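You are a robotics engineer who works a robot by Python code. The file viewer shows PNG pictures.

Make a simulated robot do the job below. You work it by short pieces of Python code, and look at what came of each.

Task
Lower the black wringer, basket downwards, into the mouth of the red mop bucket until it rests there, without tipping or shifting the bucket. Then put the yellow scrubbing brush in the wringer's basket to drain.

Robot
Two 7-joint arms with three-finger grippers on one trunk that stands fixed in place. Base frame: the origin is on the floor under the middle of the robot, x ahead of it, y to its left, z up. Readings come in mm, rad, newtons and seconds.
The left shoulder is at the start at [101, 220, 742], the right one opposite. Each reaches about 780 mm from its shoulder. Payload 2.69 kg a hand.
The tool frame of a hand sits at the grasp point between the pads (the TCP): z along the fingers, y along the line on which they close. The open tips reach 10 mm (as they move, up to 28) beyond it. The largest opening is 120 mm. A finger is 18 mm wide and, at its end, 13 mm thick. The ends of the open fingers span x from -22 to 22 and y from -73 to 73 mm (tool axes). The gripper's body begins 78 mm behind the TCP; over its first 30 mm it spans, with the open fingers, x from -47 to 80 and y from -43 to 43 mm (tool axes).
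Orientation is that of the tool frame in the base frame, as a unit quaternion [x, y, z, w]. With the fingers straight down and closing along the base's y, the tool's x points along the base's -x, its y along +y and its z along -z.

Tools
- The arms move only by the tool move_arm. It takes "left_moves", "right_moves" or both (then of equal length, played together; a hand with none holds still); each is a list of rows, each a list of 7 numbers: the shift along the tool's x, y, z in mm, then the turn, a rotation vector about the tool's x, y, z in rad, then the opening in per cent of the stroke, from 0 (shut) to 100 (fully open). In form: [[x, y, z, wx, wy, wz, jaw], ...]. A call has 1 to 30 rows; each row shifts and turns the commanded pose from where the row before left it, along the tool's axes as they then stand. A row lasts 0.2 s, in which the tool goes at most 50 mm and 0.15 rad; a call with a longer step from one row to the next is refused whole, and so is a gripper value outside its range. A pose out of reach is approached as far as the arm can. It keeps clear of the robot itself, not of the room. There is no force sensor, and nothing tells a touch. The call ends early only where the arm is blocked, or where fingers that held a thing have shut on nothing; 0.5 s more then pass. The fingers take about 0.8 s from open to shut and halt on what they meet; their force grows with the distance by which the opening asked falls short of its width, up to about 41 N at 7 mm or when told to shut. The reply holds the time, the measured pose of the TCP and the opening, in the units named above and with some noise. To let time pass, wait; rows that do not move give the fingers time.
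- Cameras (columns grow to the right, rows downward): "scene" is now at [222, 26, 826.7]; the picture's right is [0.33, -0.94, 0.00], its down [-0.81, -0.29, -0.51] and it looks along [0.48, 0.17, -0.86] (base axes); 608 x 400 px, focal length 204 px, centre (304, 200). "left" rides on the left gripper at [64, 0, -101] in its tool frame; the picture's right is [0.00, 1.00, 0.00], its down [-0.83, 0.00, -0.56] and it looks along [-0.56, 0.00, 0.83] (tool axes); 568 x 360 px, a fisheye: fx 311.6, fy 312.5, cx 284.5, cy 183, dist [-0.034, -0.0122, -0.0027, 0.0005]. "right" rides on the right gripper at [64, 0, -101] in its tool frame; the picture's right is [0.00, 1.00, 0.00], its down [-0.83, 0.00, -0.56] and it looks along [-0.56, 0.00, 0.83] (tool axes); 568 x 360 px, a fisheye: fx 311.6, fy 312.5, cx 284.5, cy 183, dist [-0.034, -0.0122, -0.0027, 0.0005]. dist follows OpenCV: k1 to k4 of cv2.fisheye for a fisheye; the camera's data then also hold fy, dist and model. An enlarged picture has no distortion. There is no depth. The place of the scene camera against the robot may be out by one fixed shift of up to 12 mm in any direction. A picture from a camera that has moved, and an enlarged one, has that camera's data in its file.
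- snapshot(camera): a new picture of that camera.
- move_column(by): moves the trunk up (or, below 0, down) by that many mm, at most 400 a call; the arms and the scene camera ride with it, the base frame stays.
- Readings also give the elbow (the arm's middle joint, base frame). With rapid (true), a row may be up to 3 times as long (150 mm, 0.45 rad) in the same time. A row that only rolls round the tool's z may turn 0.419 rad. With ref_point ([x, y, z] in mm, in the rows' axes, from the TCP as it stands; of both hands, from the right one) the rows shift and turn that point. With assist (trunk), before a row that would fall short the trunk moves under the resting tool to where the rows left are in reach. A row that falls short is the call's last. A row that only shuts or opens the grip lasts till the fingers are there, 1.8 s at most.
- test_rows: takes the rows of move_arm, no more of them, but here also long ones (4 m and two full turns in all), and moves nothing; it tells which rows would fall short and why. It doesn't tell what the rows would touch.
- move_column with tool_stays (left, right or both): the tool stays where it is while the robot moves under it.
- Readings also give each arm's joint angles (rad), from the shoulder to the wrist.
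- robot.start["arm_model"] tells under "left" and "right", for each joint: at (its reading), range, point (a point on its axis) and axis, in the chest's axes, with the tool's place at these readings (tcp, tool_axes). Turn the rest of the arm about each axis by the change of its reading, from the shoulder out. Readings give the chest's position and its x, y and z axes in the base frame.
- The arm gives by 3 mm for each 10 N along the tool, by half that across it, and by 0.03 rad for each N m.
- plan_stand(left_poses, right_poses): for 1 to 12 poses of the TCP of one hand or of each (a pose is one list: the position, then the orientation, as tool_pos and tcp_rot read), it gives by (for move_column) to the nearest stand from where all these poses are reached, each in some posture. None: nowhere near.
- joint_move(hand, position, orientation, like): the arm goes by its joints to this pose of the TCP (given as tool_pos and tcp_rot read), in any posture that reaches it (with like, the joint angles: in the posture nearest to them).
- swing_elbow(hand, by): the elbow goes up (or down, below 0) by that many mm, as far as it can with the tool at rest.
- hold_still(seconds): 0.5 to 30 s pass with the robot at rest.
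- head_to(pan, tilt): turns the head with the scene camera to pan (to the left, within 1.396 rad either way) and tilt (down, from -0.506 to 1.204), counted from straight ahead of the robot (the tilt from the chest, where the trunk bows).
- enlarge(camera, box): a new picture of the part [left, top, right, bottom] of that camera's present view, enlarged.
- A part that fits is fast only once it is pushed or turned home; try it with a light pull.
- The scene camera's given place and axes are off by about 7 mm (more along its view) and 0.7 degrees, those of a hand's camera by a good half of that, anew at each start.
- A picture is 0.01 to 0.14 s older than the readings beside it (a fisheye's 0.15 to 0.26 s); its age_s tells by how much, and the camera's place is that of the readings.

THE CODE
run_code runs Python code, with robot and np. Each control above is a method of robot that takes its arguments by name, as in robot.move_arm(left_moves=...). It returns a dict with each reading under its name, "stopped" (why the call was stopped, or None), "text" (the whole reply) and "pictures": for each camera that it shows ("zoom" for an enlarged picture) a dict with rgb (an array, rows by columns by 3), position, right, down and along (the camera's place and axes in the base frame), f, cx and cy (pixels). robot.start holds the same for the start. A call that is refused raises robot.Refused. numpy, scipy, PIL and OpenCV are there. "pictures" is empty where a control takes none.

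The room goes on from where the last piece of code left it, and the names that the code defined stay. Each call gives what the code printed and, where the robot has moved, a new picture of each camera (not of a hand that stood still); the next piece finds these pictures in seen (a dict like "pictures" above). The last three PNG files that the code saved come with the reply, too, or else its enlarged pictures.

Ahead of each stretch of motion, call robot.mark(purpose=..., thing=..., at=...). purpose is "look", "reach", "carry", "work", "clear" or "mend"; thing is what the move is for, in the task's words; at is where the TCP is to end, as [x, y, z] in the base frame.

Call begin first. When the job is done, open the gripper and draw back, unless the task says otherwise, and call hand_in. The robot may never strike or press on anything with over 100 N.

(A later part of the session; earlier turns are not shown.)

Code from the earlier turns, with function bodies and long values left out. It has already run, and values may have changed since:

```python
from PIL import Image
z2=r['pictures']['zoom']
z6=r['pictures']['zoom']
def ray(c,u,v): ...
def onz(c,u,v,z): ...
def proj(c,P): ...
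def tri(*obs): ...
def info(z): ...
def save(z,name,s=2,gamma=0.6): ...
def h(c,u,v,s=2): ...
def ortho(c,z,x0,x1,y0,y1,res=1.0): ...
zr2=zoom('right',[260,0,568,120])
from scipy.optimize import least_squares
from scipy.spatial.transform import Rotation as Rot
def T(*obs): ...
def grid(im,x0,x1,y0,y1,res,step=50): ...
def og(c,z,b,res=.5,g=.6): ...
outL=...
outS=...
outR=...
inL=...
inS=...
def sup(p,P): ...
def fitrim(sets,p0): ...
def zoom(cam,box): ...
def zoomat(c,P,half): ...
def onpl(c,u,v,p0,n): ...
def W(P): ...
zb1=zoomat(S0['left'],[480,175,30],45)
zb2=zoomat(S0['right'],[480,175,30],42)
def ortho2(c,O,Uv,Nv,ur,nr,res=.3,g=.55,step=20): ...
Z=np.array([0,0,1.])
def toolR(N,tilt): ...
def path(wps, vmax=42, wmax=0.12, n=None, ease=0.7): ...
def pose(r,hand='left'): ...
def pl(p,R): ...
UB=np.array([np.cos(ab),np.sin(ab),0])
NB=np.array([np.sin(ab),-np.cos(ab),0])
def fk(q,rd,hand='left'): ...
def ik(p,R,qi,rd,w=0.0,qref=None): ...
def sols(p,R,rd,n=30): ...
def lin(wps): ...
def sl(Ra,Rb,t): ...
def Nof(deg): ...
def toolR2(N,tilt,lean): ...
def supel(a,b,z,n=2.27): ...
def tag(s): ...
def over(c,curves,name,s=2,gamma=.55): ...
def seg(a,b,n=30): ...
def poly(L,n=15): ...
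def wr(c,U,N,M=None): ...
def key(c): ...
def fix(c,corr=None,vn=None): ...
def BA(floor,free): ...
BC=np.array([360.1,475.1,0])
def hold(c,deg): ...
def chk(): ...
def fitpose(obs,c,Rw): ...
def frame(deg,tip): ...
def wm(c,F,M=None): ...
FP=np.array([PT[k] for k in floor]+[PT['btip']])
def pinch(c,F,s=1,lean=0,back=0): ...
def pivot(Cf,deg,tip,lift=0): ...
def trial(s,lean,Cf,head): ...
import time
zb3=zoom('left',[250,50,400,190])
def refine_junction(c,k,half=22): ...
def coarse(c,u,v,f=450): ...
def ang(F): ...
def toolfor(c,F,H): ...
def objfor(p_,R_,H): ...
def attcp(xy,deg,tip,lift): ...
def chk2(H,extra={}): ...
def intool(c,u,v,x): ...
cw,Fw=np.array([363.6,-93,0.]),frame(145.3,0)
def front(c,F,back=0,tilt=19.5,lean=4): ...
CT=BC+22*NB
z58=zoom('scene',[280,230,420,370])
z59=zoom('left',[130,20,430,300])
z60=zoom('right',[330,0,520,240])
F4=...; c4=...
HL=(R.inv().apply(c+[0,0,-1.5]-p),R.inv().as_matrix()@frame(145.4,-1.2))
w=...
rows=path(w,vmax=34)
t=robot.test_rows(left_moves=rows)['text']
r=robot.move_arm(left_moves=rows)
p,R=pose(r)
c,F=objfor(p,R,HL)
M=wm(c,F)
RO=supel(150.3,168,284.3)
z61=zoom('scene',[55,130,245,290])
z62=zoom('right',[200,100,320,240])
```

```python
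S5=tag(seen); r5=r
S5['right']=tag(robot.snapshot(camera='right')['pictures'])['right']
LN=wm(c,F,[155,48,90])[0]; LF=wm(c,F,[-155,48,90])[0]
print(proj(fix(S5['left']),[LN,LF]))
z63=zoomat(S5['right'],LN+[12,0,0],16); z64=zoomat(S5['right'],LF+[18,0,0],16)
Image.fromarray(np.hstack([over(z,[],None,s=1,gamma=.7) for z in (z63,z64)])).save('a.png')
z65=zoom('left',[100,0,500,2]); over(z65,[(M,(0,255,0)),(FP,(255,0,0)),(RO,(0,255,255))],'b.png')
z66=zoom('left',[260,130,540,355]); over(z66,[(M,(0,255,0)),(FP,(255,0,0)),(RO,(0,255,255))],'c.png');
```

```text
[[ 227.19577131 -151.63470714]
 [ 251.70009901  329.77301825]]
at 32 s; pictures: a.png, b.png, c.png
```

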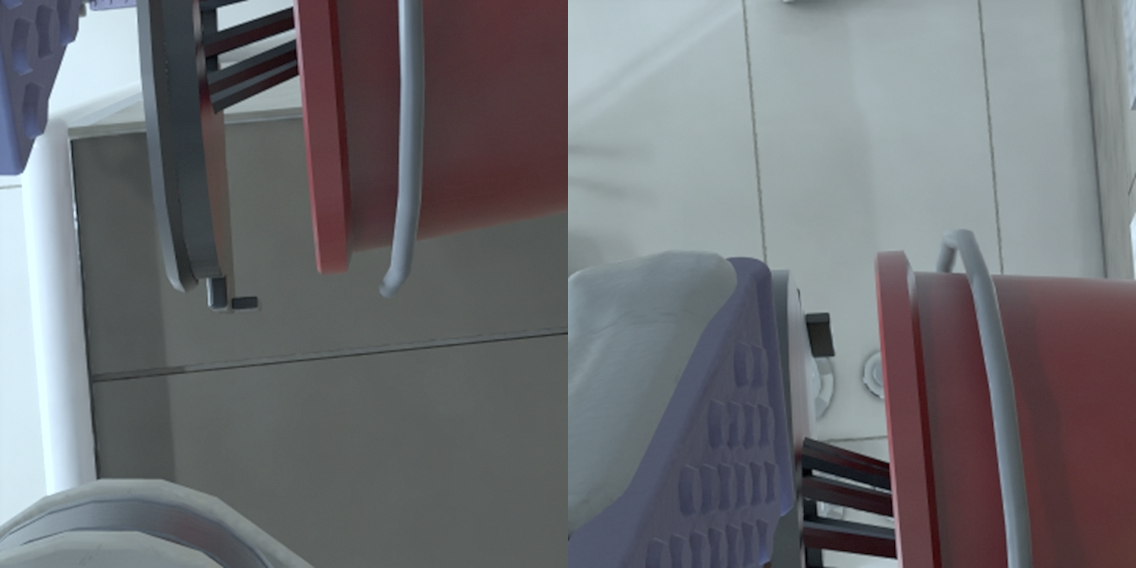

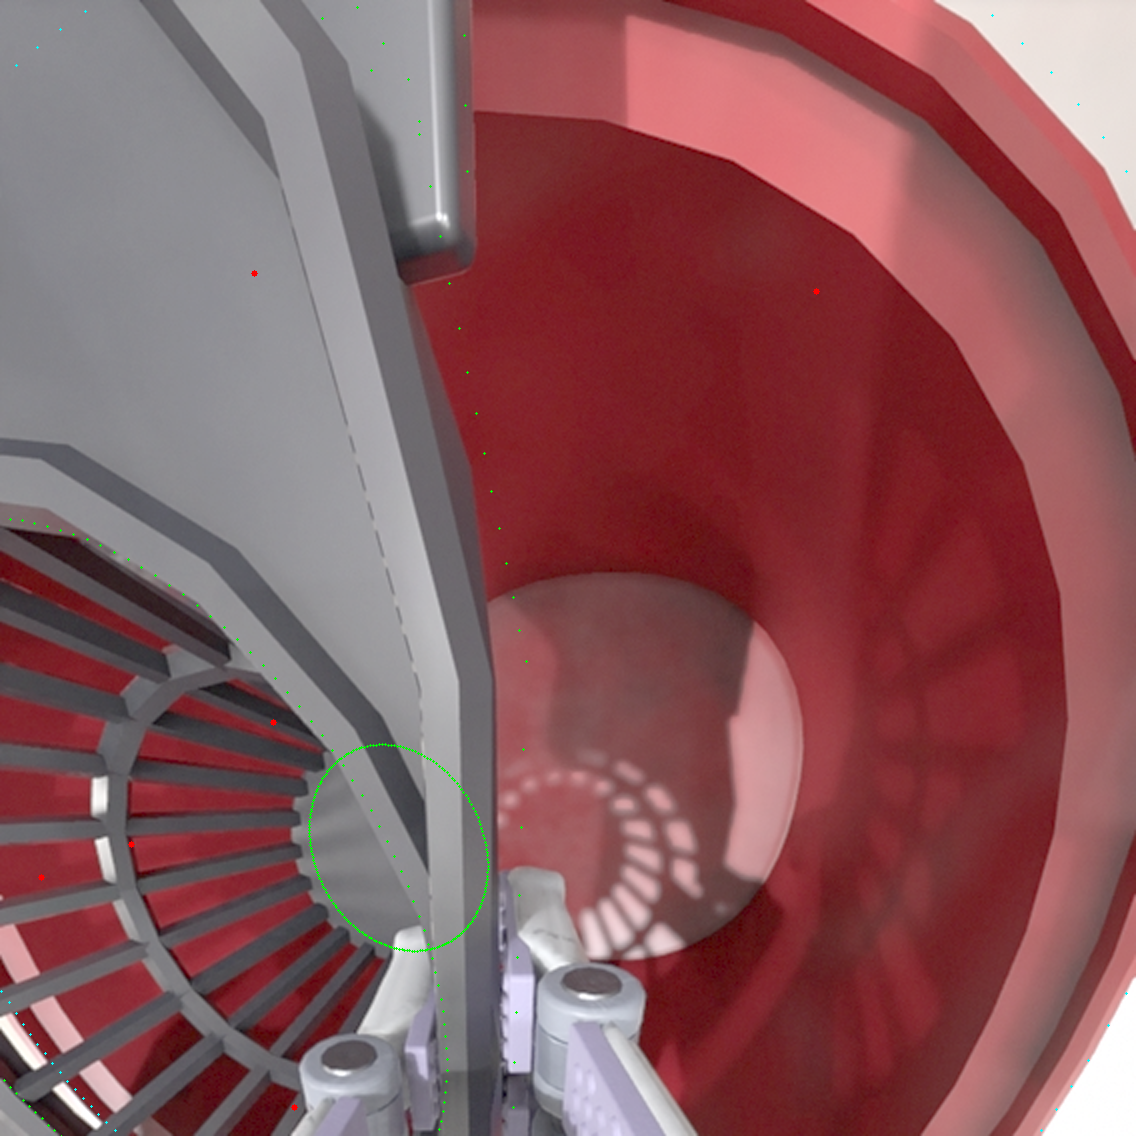

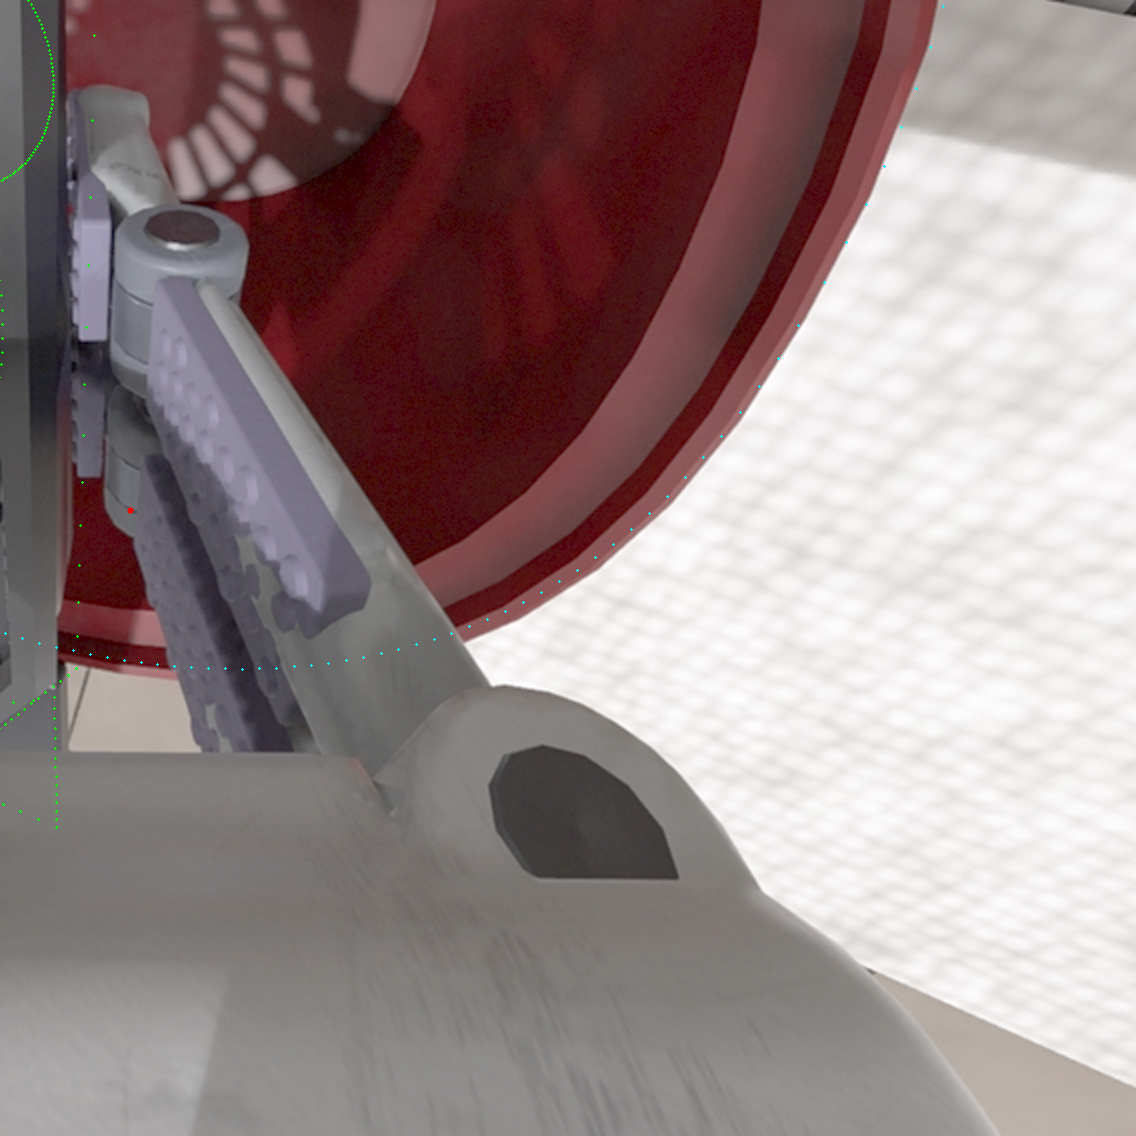

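```python
def B(P): P=np.array(P)-BC; return np.array([P@UB,-P@NB,P[2]]).round(1)
def atv(c_,u,v,vv): return B(onpl(c_,u,v,BC-vv*NB,NB))
print('near lip inner',atv(z63,245,297,8),'outer',atv(z63,245,308.5,8),'bottom',atv(z63,258,303,8),'top',atv(z63,232,303,8))
print('tab end',atv(z63,220,309,-9),'top',atv(z63,212,300,-9),'under',atv(z63,227,300,-9))
print('rim near',atv(z63,332,273,0),atv(z63,319,271,0),atv(z63,346,271,0))
print('far lip outer',atv(z64,250,313,6),'inner',atv(z64,250,323,6),'far-end inner',[atv(z64,254,356,v) for v in(46,50,54)],'bottom',atv(z64,261,318,6))
o,d=ray(fix(z64),322,251); nrm=np.cross(d,Z); nrm/=np.linalg.norm(nrm); print('far rim shift',-((RO-o)@nrm).max()/(nrm@UB))
o,d=ray(fix(z63),332,273); nrm=np.cross(d,Z); nrm/=np.linalg.norm(nrm); print('near rim shift',-((RO-o)@nrm).min()/(nrm@UB))
print('far rim top',atv(z64,307,256,-60))
outS2=[(184,480),(196,425),(230,360),(283,295),(400,192),(455,161),(880,166),(920,203),(943,252),(946,310),(925,390),(880,470),(820,535),(740,598),(660,643),(580,664),(500,672),(430,667),(188,520)]
outL2=[(938,2),(915,95),(885,168),(825,283),(745,415),(670,503),(600,570),(530,615),(480,637),(170,678),(110,674)]
outL3=[(937,0),(972,24),(1103,168),(1135,228),(1120,1000),(1040,1125)]
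inL2=[(758,40),(715,180),(660,315),(583,428),(520,492),(425,560),(140,609),(75,601)]
inL3=[(480,111),(607,121),(733,160),(852,233),(953,337),(1025,463),(1059,594),(1068,720),(1045,860),(995,1010),(925,1130)]
pout2=fitrim([(z61,outS2),(z66,outL2),(z65,outL3)],[362,475,150,168,.16,2.27,284])
pout3=fitrim([(z61,outS2),(z66,outL2),(z65,outL3),(z6,outL),(z2,outS),(zr2,outR)],[362,475,150,168,.16,2.27,284])
pin2=fitrim([(z66,inL2),(z65,inL3),(z6,inL),(z2,inS)],[359,474,138,156,.16,2.27,274])
z67=zoom('scene',[48,225,128,280]); over(z67,[(M,(0,255,0)),(RO,(0,255,255))],'b.png')
z68=zoom('scene',[135,130,225,190]); over(z68,[(M,(0,255,0)),(RO,(0,255,255))],'c.png');
```

```text
near lip inner [-148.6    8.   316.4] outer [-153.1    8.   316.7] bottom [-151.4    8.   311.5] top [-150.4    8.   321.6]
tab end [-152.9   -9.   325.7] top [-149.1   -9.   328.5] under [-149.7   -9.   322.7]
rim near [-142.7    0.   281.5] [-141.5   -0.   286.5] [-142.4    0.   275.9]
far lip outer [154.2   6.  313.7] inner [149.8   6.  314.1] far-end inner [array([150. ,  46. , 314.7]), array([151.4,  50. , 314.8]), array([152.9,  54. , 314.9])] bottom [151.8   6.  309.3]
far rim shift 6.5097223232556525
near rim shift 7.939997716666273
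far rim top [150.5 -60.  288. ]
[361.023 473.287 149.64  167.931   0.12    2.28  288.415] 6.879635045396431 0.864857433227852
[360.758 475.403 149.925 167.573   0.146   2.287 285.998] 8.34680946954885 1.2052939777909477
[360.245 474.774 137.213 153.633   0.14    2.277 276.466] 8.007051013575609 0.8628511466412342
at 32 s; pictures: b.png, c.png
```

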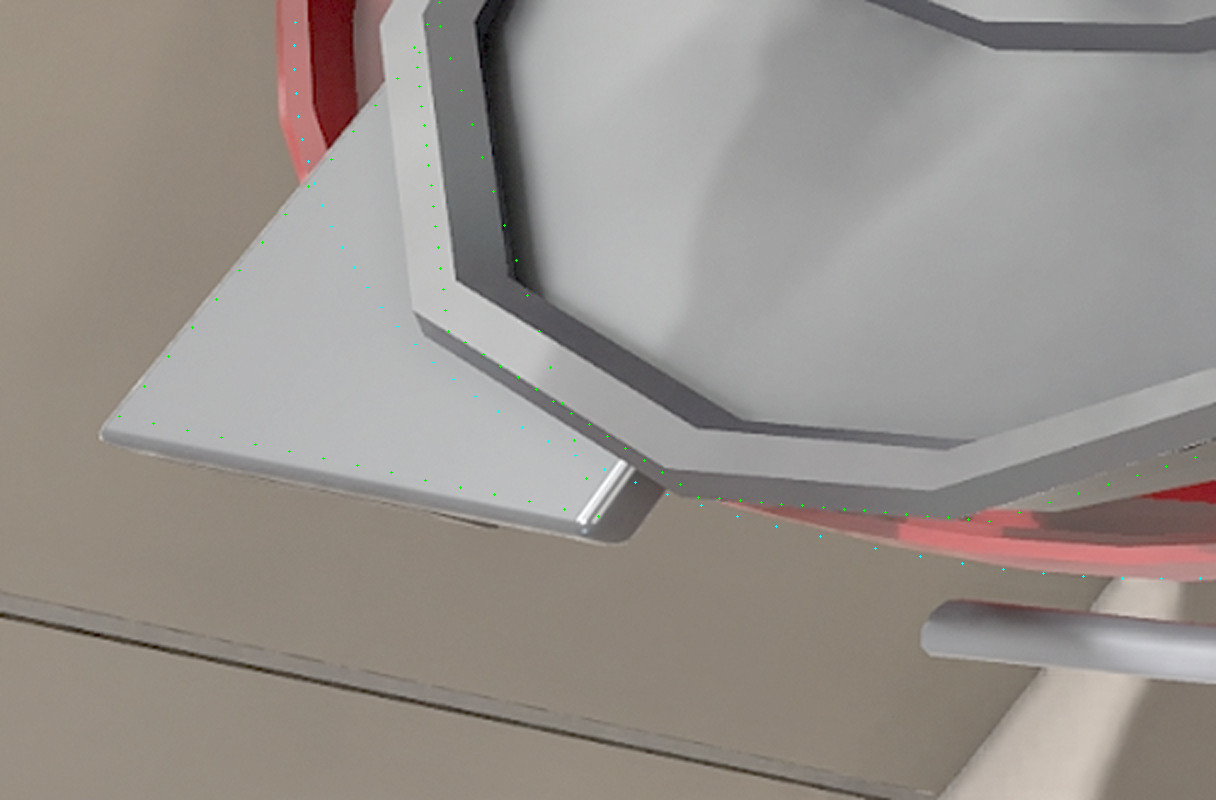

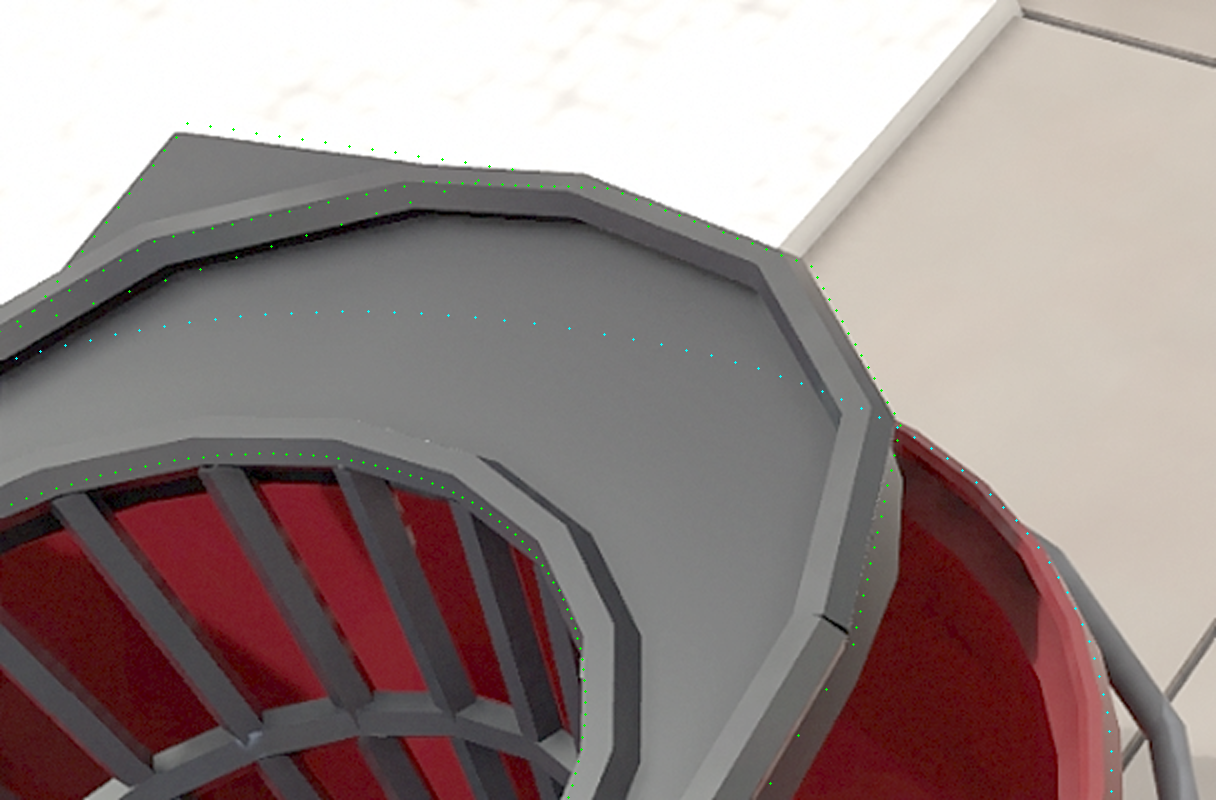

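```python
z69=zoomat(S5['right'],wm(c,F,[75,0,105])[0],30); save(z69,'a.png',gamma=.6)
c5,F5=fitpose([('t1',coarse(*h(z67,103,430))),('t2',coarse(*h(z67,590,530))),('t3',coarse(*h(z68,176,133))),('rimseam',coarse(*h(z68,835,624))),('ringseam',h(z61,748,335)),('v2',h(z61,563,610)),('v1',h(z61,686,519))],c,F); print(c5,ang(F5),B(wm(c5,F5,[0,0,110])[0]),B(wm(c,F,[0,0,110])[0]))
print('back edge bottom',atv(*h(z62,378,600),-126),'front edge bottom',atv(*h(z62,404,690),62))
for nm,P in [('first',np.array([onz(fix(z6),*h(z6,u,v)[1:],276) for u,v in inL])),('out',np.array([onz(fix(z6),*h(z6,u,v)[1:],286) for u,v in outL])),('now',np.array([onz(fix(cc),*h(cc,u,v)[1:],277) for cc,L in [(z66,inL2),(z65,inL3)] for u,v in L]))]:
    s=least_squares(lambda x:sup(x,P),[360,475,140,160,.16,2.28]); print(nm,s.x.round(2),np.degrees(s.x[4]),s.fun.std())
botL=[(370,333),(430,343),(475,375),(502,430),(506,490),(490,570),(455,622),(400,661),(330,684),(270,685),(215,668),(175,625),(156,560),(156,490),(180,425),(230,378),(300,344)]
P=np.array([onz(fix(z6),*h(z6,u,v)[1:],8) for u,v in botL]); s=least_squares(lambda x:sup(x,P),[360,475,110,130,.16,2.28]); print(s.x.round(2),np.degrees(s.x[4]),s.fun.std())
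print([B(onz(fix(z65),*h(z65,u,v)[1:],277))[:2].tolist() for u,v in inL3])
```

```text
res [-0.2  0.6  0.3  0.2  0.7 -0.9  0.3  0.8 -2.   0.5  0.1 -0.3  0.  -1.8]
[359.90820878 450.79399656 212.8250166 ] (np.float64(-170.5), np.float64(-0.4), np.float64(1.1)) [ -2.  -24.8 322.8] [ -0.3 -22.8 319.7]
back edge bottom [ -20.8 -126.   320.6] front edge bottom [-15.2  62.  322.3]
first [359.93 474.98 136.92 153.55   0.15   2.3 ] 8.598455209121015 0.8305947366003096
out [360.72 475.72 149.87 167.73   0.18   2.24] 10.16154392674268 0.46689412530840513
now [360.89 479.96 135.67 148.44   0.17   2.26] 9.454734642762517 0.21644995573617018
[359.92 474.17 112.68 127.01   0.17   2.3 ] 9.849692923474372 0.5755325511357643
[[-131.7, 40.9], [-127.3, 60.8], [-120.6, 79.4], [-111.3, 97.1], [-99.2, 113.2], [-84.7, 127.0], [-68.7, 137.3], [-51.5, 145.1], [-29.1, 150.4], [1.0, 153.3], [33.0, 150.7]]
at 32 s; pictures: a.png
```

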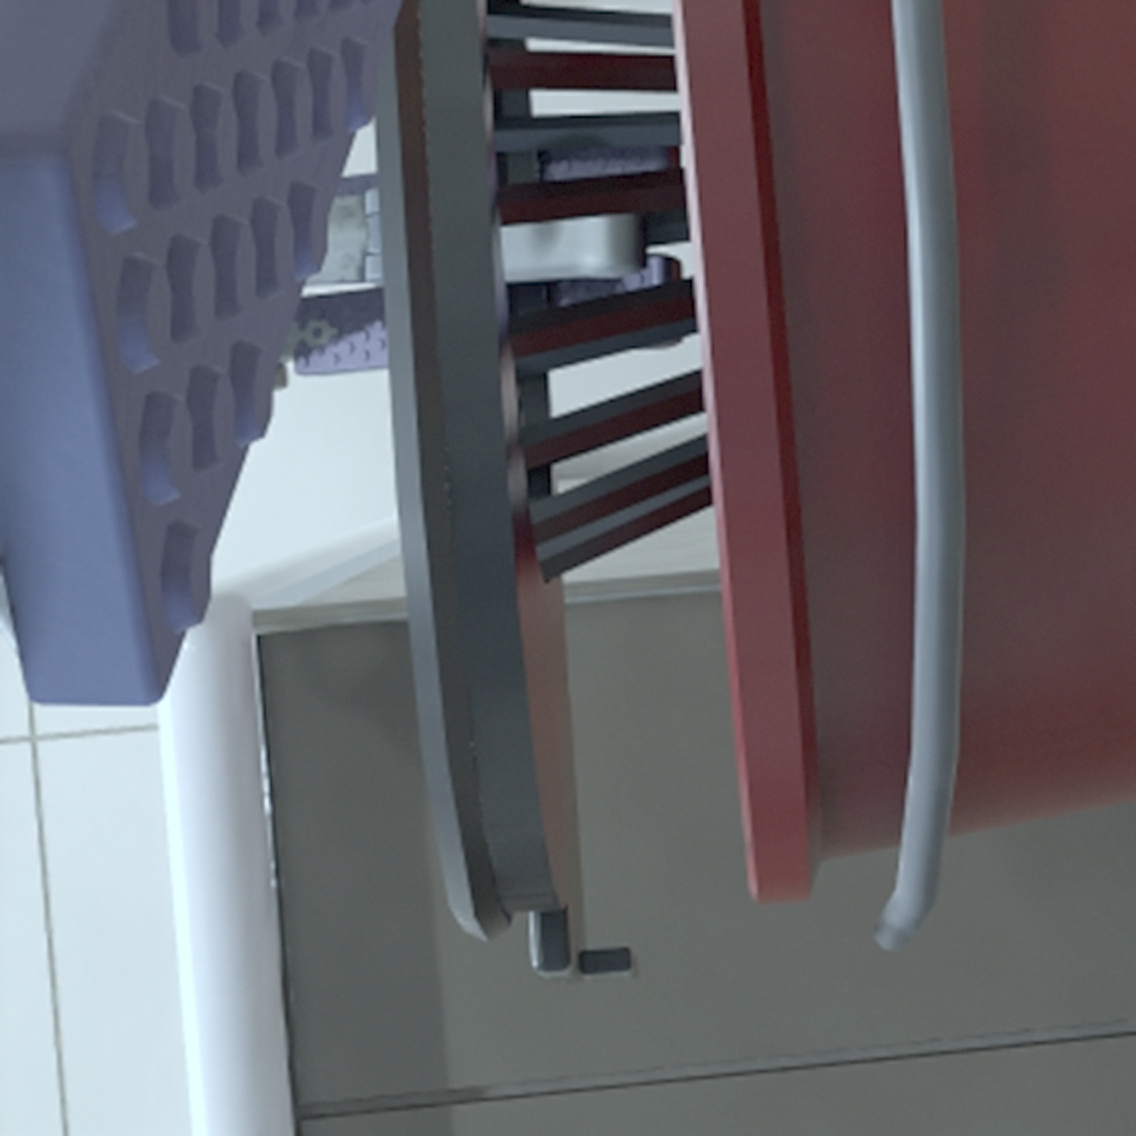

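```python
Fa=Rot.from_rotvec(np.radians(.2)*-NB).as_matrix()@F   # present attitude estimate
print(ang(F),ang(Fa))
HL=(R.inv().apply(c-p),R.inv().as_matrix()@Fa)
mid=wm(c,Fa,[0,48,104])[0]; Ft=frame(189.4,0)
ct=mid+5.5*UB+7*NB-19*Z-Ft@[0,48,104]
tg=toolfor(ct,Ft,HL); print(tg[0]-p,(R.inv()*tg[1]).as_rotvec())
r=robot.move_arm(left_moves=path([(p,R,0),tg],vmax=10)); print(r['text']); time.sleep(.6)
p,R=pose(r); c,F=objfor(p,R,HL); M=wm(c,F); print(c,ct,ang(F))
S5['right']=tag(robot.snapshot(camera='right')['pictures'])['right']
def lipviews():
    a=zoomat(S5['right'],BC-143*UB+292*Z,12); b=zoomat(S5['right'],BC+155*UB+292*Z,12)
    ims=[]
    for z,P in ((a,BC-143*UB+292*Z),(b,BC+158*UB+292*Z)):
        u,v=proj(fix(z),P)[0]; u=int(u)-80; v=int(v)-100
        z['rgb']=z['rgb'][v:v+200,u:u+160]; z['cx']-=u; z['cy']-=v
        ims.append(over(z,[],None,s=4,gamma=.7))
    Image.fromarray(np.hstack(ims)).save('a.png'); return a,b
z70,z71=lipviews()
```

```text
(np.float64(-170.7), np.float64(-0.3), np.float64(0.4)) (np.float64(-170.7), np.float64(-0.4), np.float64(0.6))
[  6.42677206  -6.00699081 -19.1948967 ] [ 0.00586159 -0.01071123  0.00305993]
time_s: 33.0
left_tool_pos: [358.4, 526.9, 301.7]
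left_tcp_rot: [-0.07, 0.981, -0.18, -0.015]
left_finger_gap: 10.5
left_joint angles: [2.489, 1.63, 1.004, 1.372, -1.103, -1.23, -0.284]
left_elbow: [136.0, 511.8, 626.5]
right_tool_pos: [323.8, -267.7, 275.4]
right_tcp_rot: [0.715, -0.23, 0.196, -0.631]
right_finger_gap: 43.0
right_joint angles: [2.079, 0.859, -0.052, 1.691, -1.822, 1.653, -1.955]
right_elbow: [300.6, -441.9, 554.7]
left joints allow a turn about the tool's z of: [2.618, -3.142]
trunk travel left (down, up): [-16.0, 422.0]
chest position: [115.2, -0.6, 656.9]
chest axes: [[0.6733, -0.0001, -0.7393], [0.0, 1.0, -0.0001], [0.7393, 0.0001, 0.6733]]
head pan, tilt: [0.342, 1.037]
[370.6962901  445.3907515  191.10979831] [370.38666941 446.59217461 191.0200091 ] (np.float64(-170.7), np.float64(0.1), np.float64(-0.2))
at 33 s; pictures: scene, left, a.png
```

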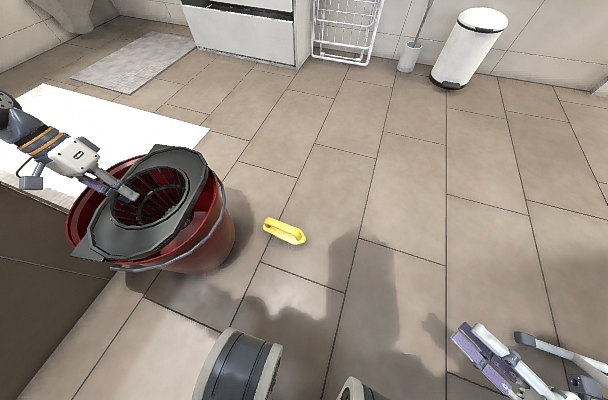

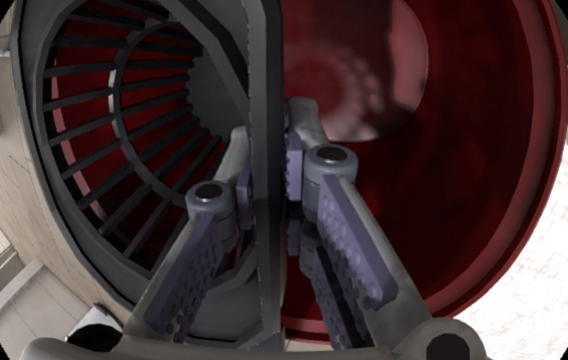

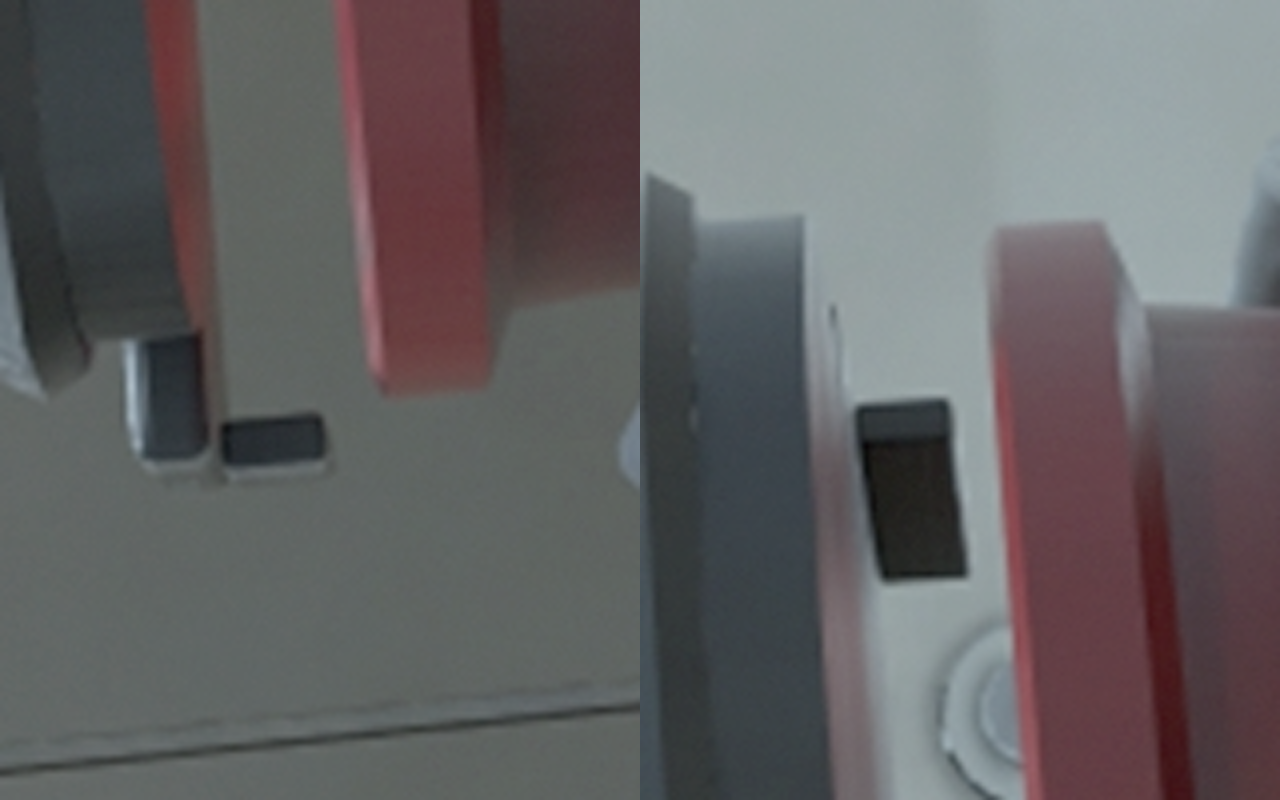

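```python
def h4(c_,u,v): return h(c_,u,v,4)
print('near lip inner',atv(*h4(z70,320,414),-1),'outer',atv(*h4(z70,324,460),-1),'bottom',atv(*h4(z70,327,440),-1),'top',atv(*h4(z70,222,440),-1),'tab under',atv(*h4(z70,204,420),-17))
print('rim near',atv(*h4(z70,388,395),0),atv(*h4(z70,488,386),0),atv(*h4(z70,374,380),-10))
print('far lip outer',atv(*h4(z71,306,400),-1),'inner',atv(*h4(z71,310,437),-1),'far-end inner',[atv(*h4(z71,328,577),v) for v in(39,42,45)])
o,d=ray(fix(z71),*h4(z71,410,224)[1:]); nrm=np.cross(d,Z); nrm/=np.linalg.norm(nrm); print('far rim shift',-((RO-o)@nrm).max()/(nrm@UB),atv(*h4(z71,352,240),-60))
```

```text
near lip inner [-144.    -1.   292.4] outer [-148.5   -1.   292.4] bottom [-146.6   -1.   292. ] top [-145.6   -1.   302.2] tab under [-144.2  -17.   303.4]
rim near [-142.7    0.   285.7] [-142.8    0.   275.8] [-141.6  -10.   286.9]
far lip outer [158.1  -1.  293.9] inner [154.   -1.  293.8] far-end inner [array([153.6,  39. , 293.4]), array([154.7,  42. , 293.4]), array([155.8,  45. , 293.4])]
far rim shift 6.319255316548354 [150.8 -60.  287.7]
at 33 s; pictures: none, as the robot has not moved
```

```python
tg=(p+.5*UB-16.8*Z,R,0)
r=robot.move_arm(left_moves=path([(p,R,0),tg],vmax=5.5)); print(r['text']); time.sleep(.6); print(tg[0],tg[1].as_quat())
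p,R=pose(r); c,F=objfor(p,R,HL); M=wm(c,F); print(c,ang(F))
z72,z73=lipviews()
z74=zoom('scene',[55,130,245,290]); over(z74,[(FP,(255,0,0)),(RO,(0,255,255))],'b.png')
z75=zoom('right',[200,100,320,240]); over(z75,[(RO,(0,255,255))],'c.png');
```

```text
time_s: 34.1
left_tool_pos: [359.0, 527.7, 286.8]
left_tcp_rot: [-0.07, 0.981, -0.18, -0.015]
left_finger_gap: 10.5
left_joint angles: [2.461, 1.595, 0.962, 1.339, -1.054, -1.178, -0.321]
left_elbow: [143.2, 511.8, 628.5]
right_tool_pos: [323.7, -267.8, 275.4]
right_tcp_rot: [0.715, -0.23, 0.194, -0.631]
right_finger_gap: 43.0
right_joint angles: [2.079, 0.859, -0.052, 1.691, -1.822, 1.653, -1.955]
right_elbow: [300.6, -441.9, 554.7]
left joints allow a turn about the tool's z of: [2.618, -3.316]
trunk travel left (down, up): [-16.0, 422.0]
chest position: [114.9, -1.0, 657.0]
chest axes: [[0.6736, 0.0004, -0.7391], [0.0, 1.0, 0.0005], [0.7391, -0.0003, 0.6736]]
head pan, tilt: [0.342, 1.037]
[358.89356813 526.97994059 284.9       ] [-0.07000399  0.98105592 -0.18001026 -0.01500086]
[371.2962901  446.1907515  176.20979831] (np.float64(-170.7), np.float64(0.1), np.float64(-0.2))
at 34 s; pictures: scene, left, a.png, b.png, c.png
```

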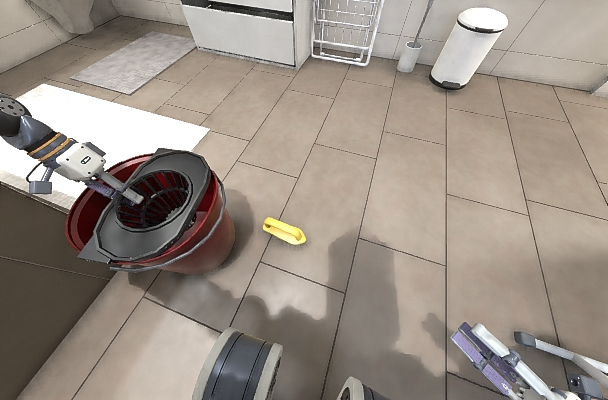

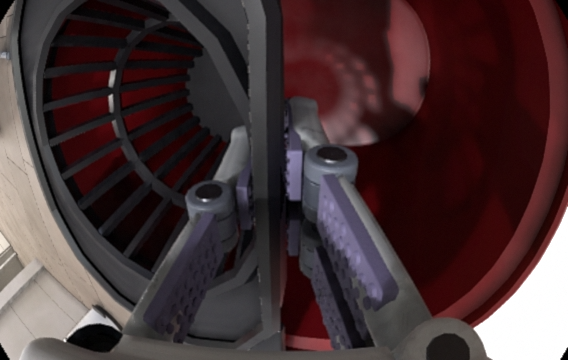

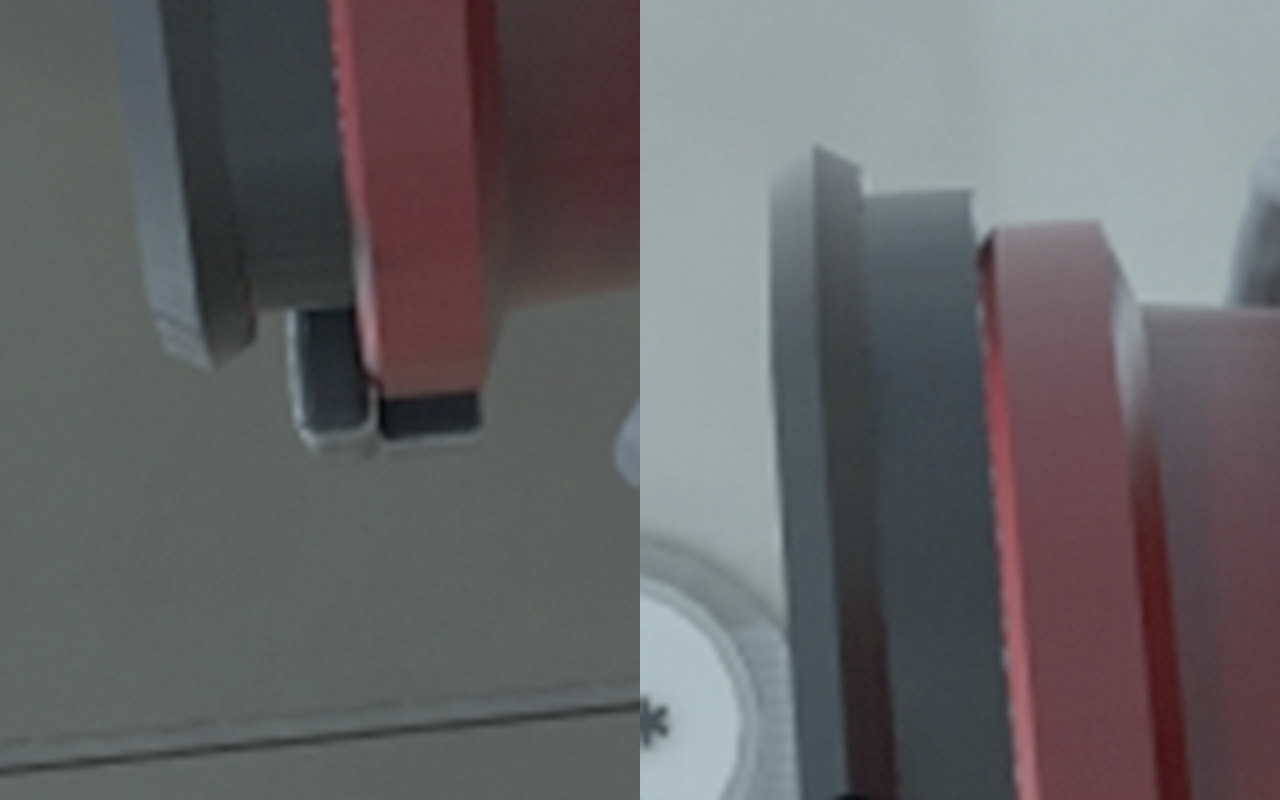

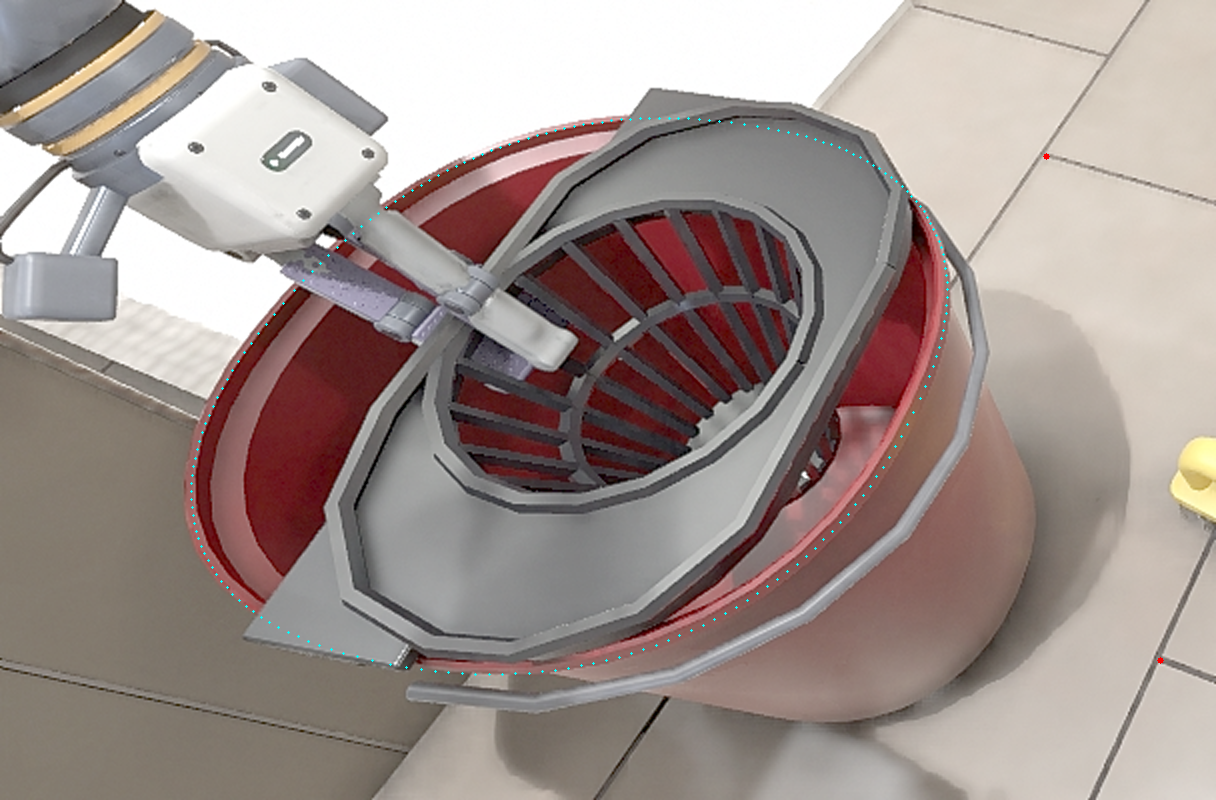

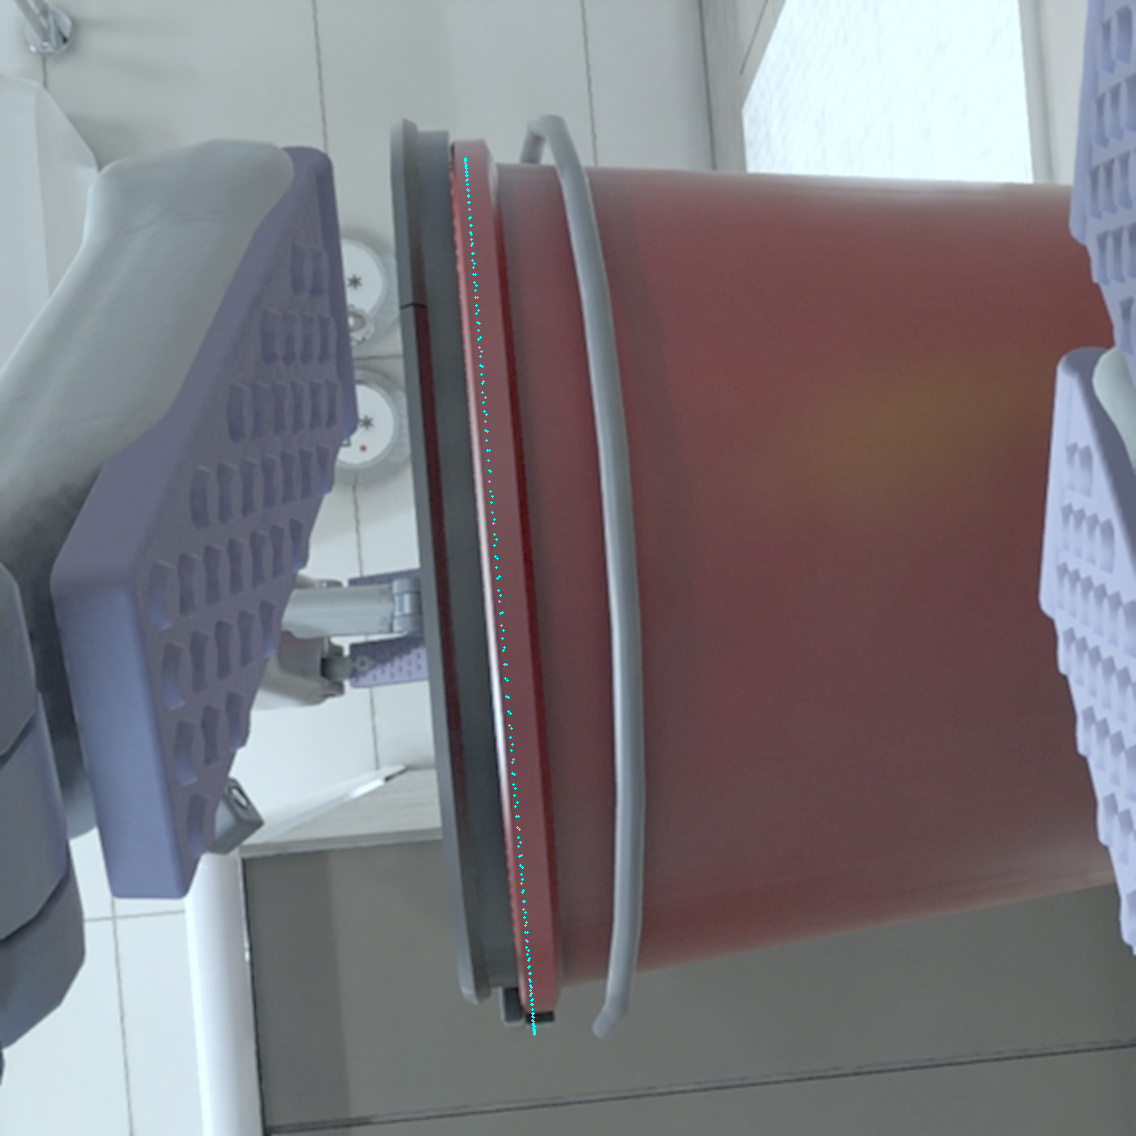

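```python
S6=tag(seen); r6=r
cS,FS=c.copy(),frame(189.3,0)
zb4=zoomat(S6['scene'],[484,188,40],28); zb5=zoomat(S5['right'],[484,188,40],35)
save(zb5,'b.png',gamma=1); save(zb4,'c.png',gamma=1)
bt=np.array([480.4,106.,0]); bL=np.array([np.sin(np.radians(3.9)),np.cos(np.radians(3.9)),0]); bW=np.cross(bL,Z)
top=np.hstack([ortho2(cc,bt+32*Z,bW,bL,(-50,50),(-10,180),res=.35,g=1) for cc in (zb1,zb2,zb4,zb3)])
low=np.hstack([ortho2(cc,bt+76*Z,bW,bL,(-50,50),(-10,180),res=.35,g=1) for cc in (zb1,zb2,zb4,zb3)])
Image.fromarray(np.vstack([top,low])).save('a.png')
```

```text
at 34 s; pictures: b.png, c.png, a.png
```

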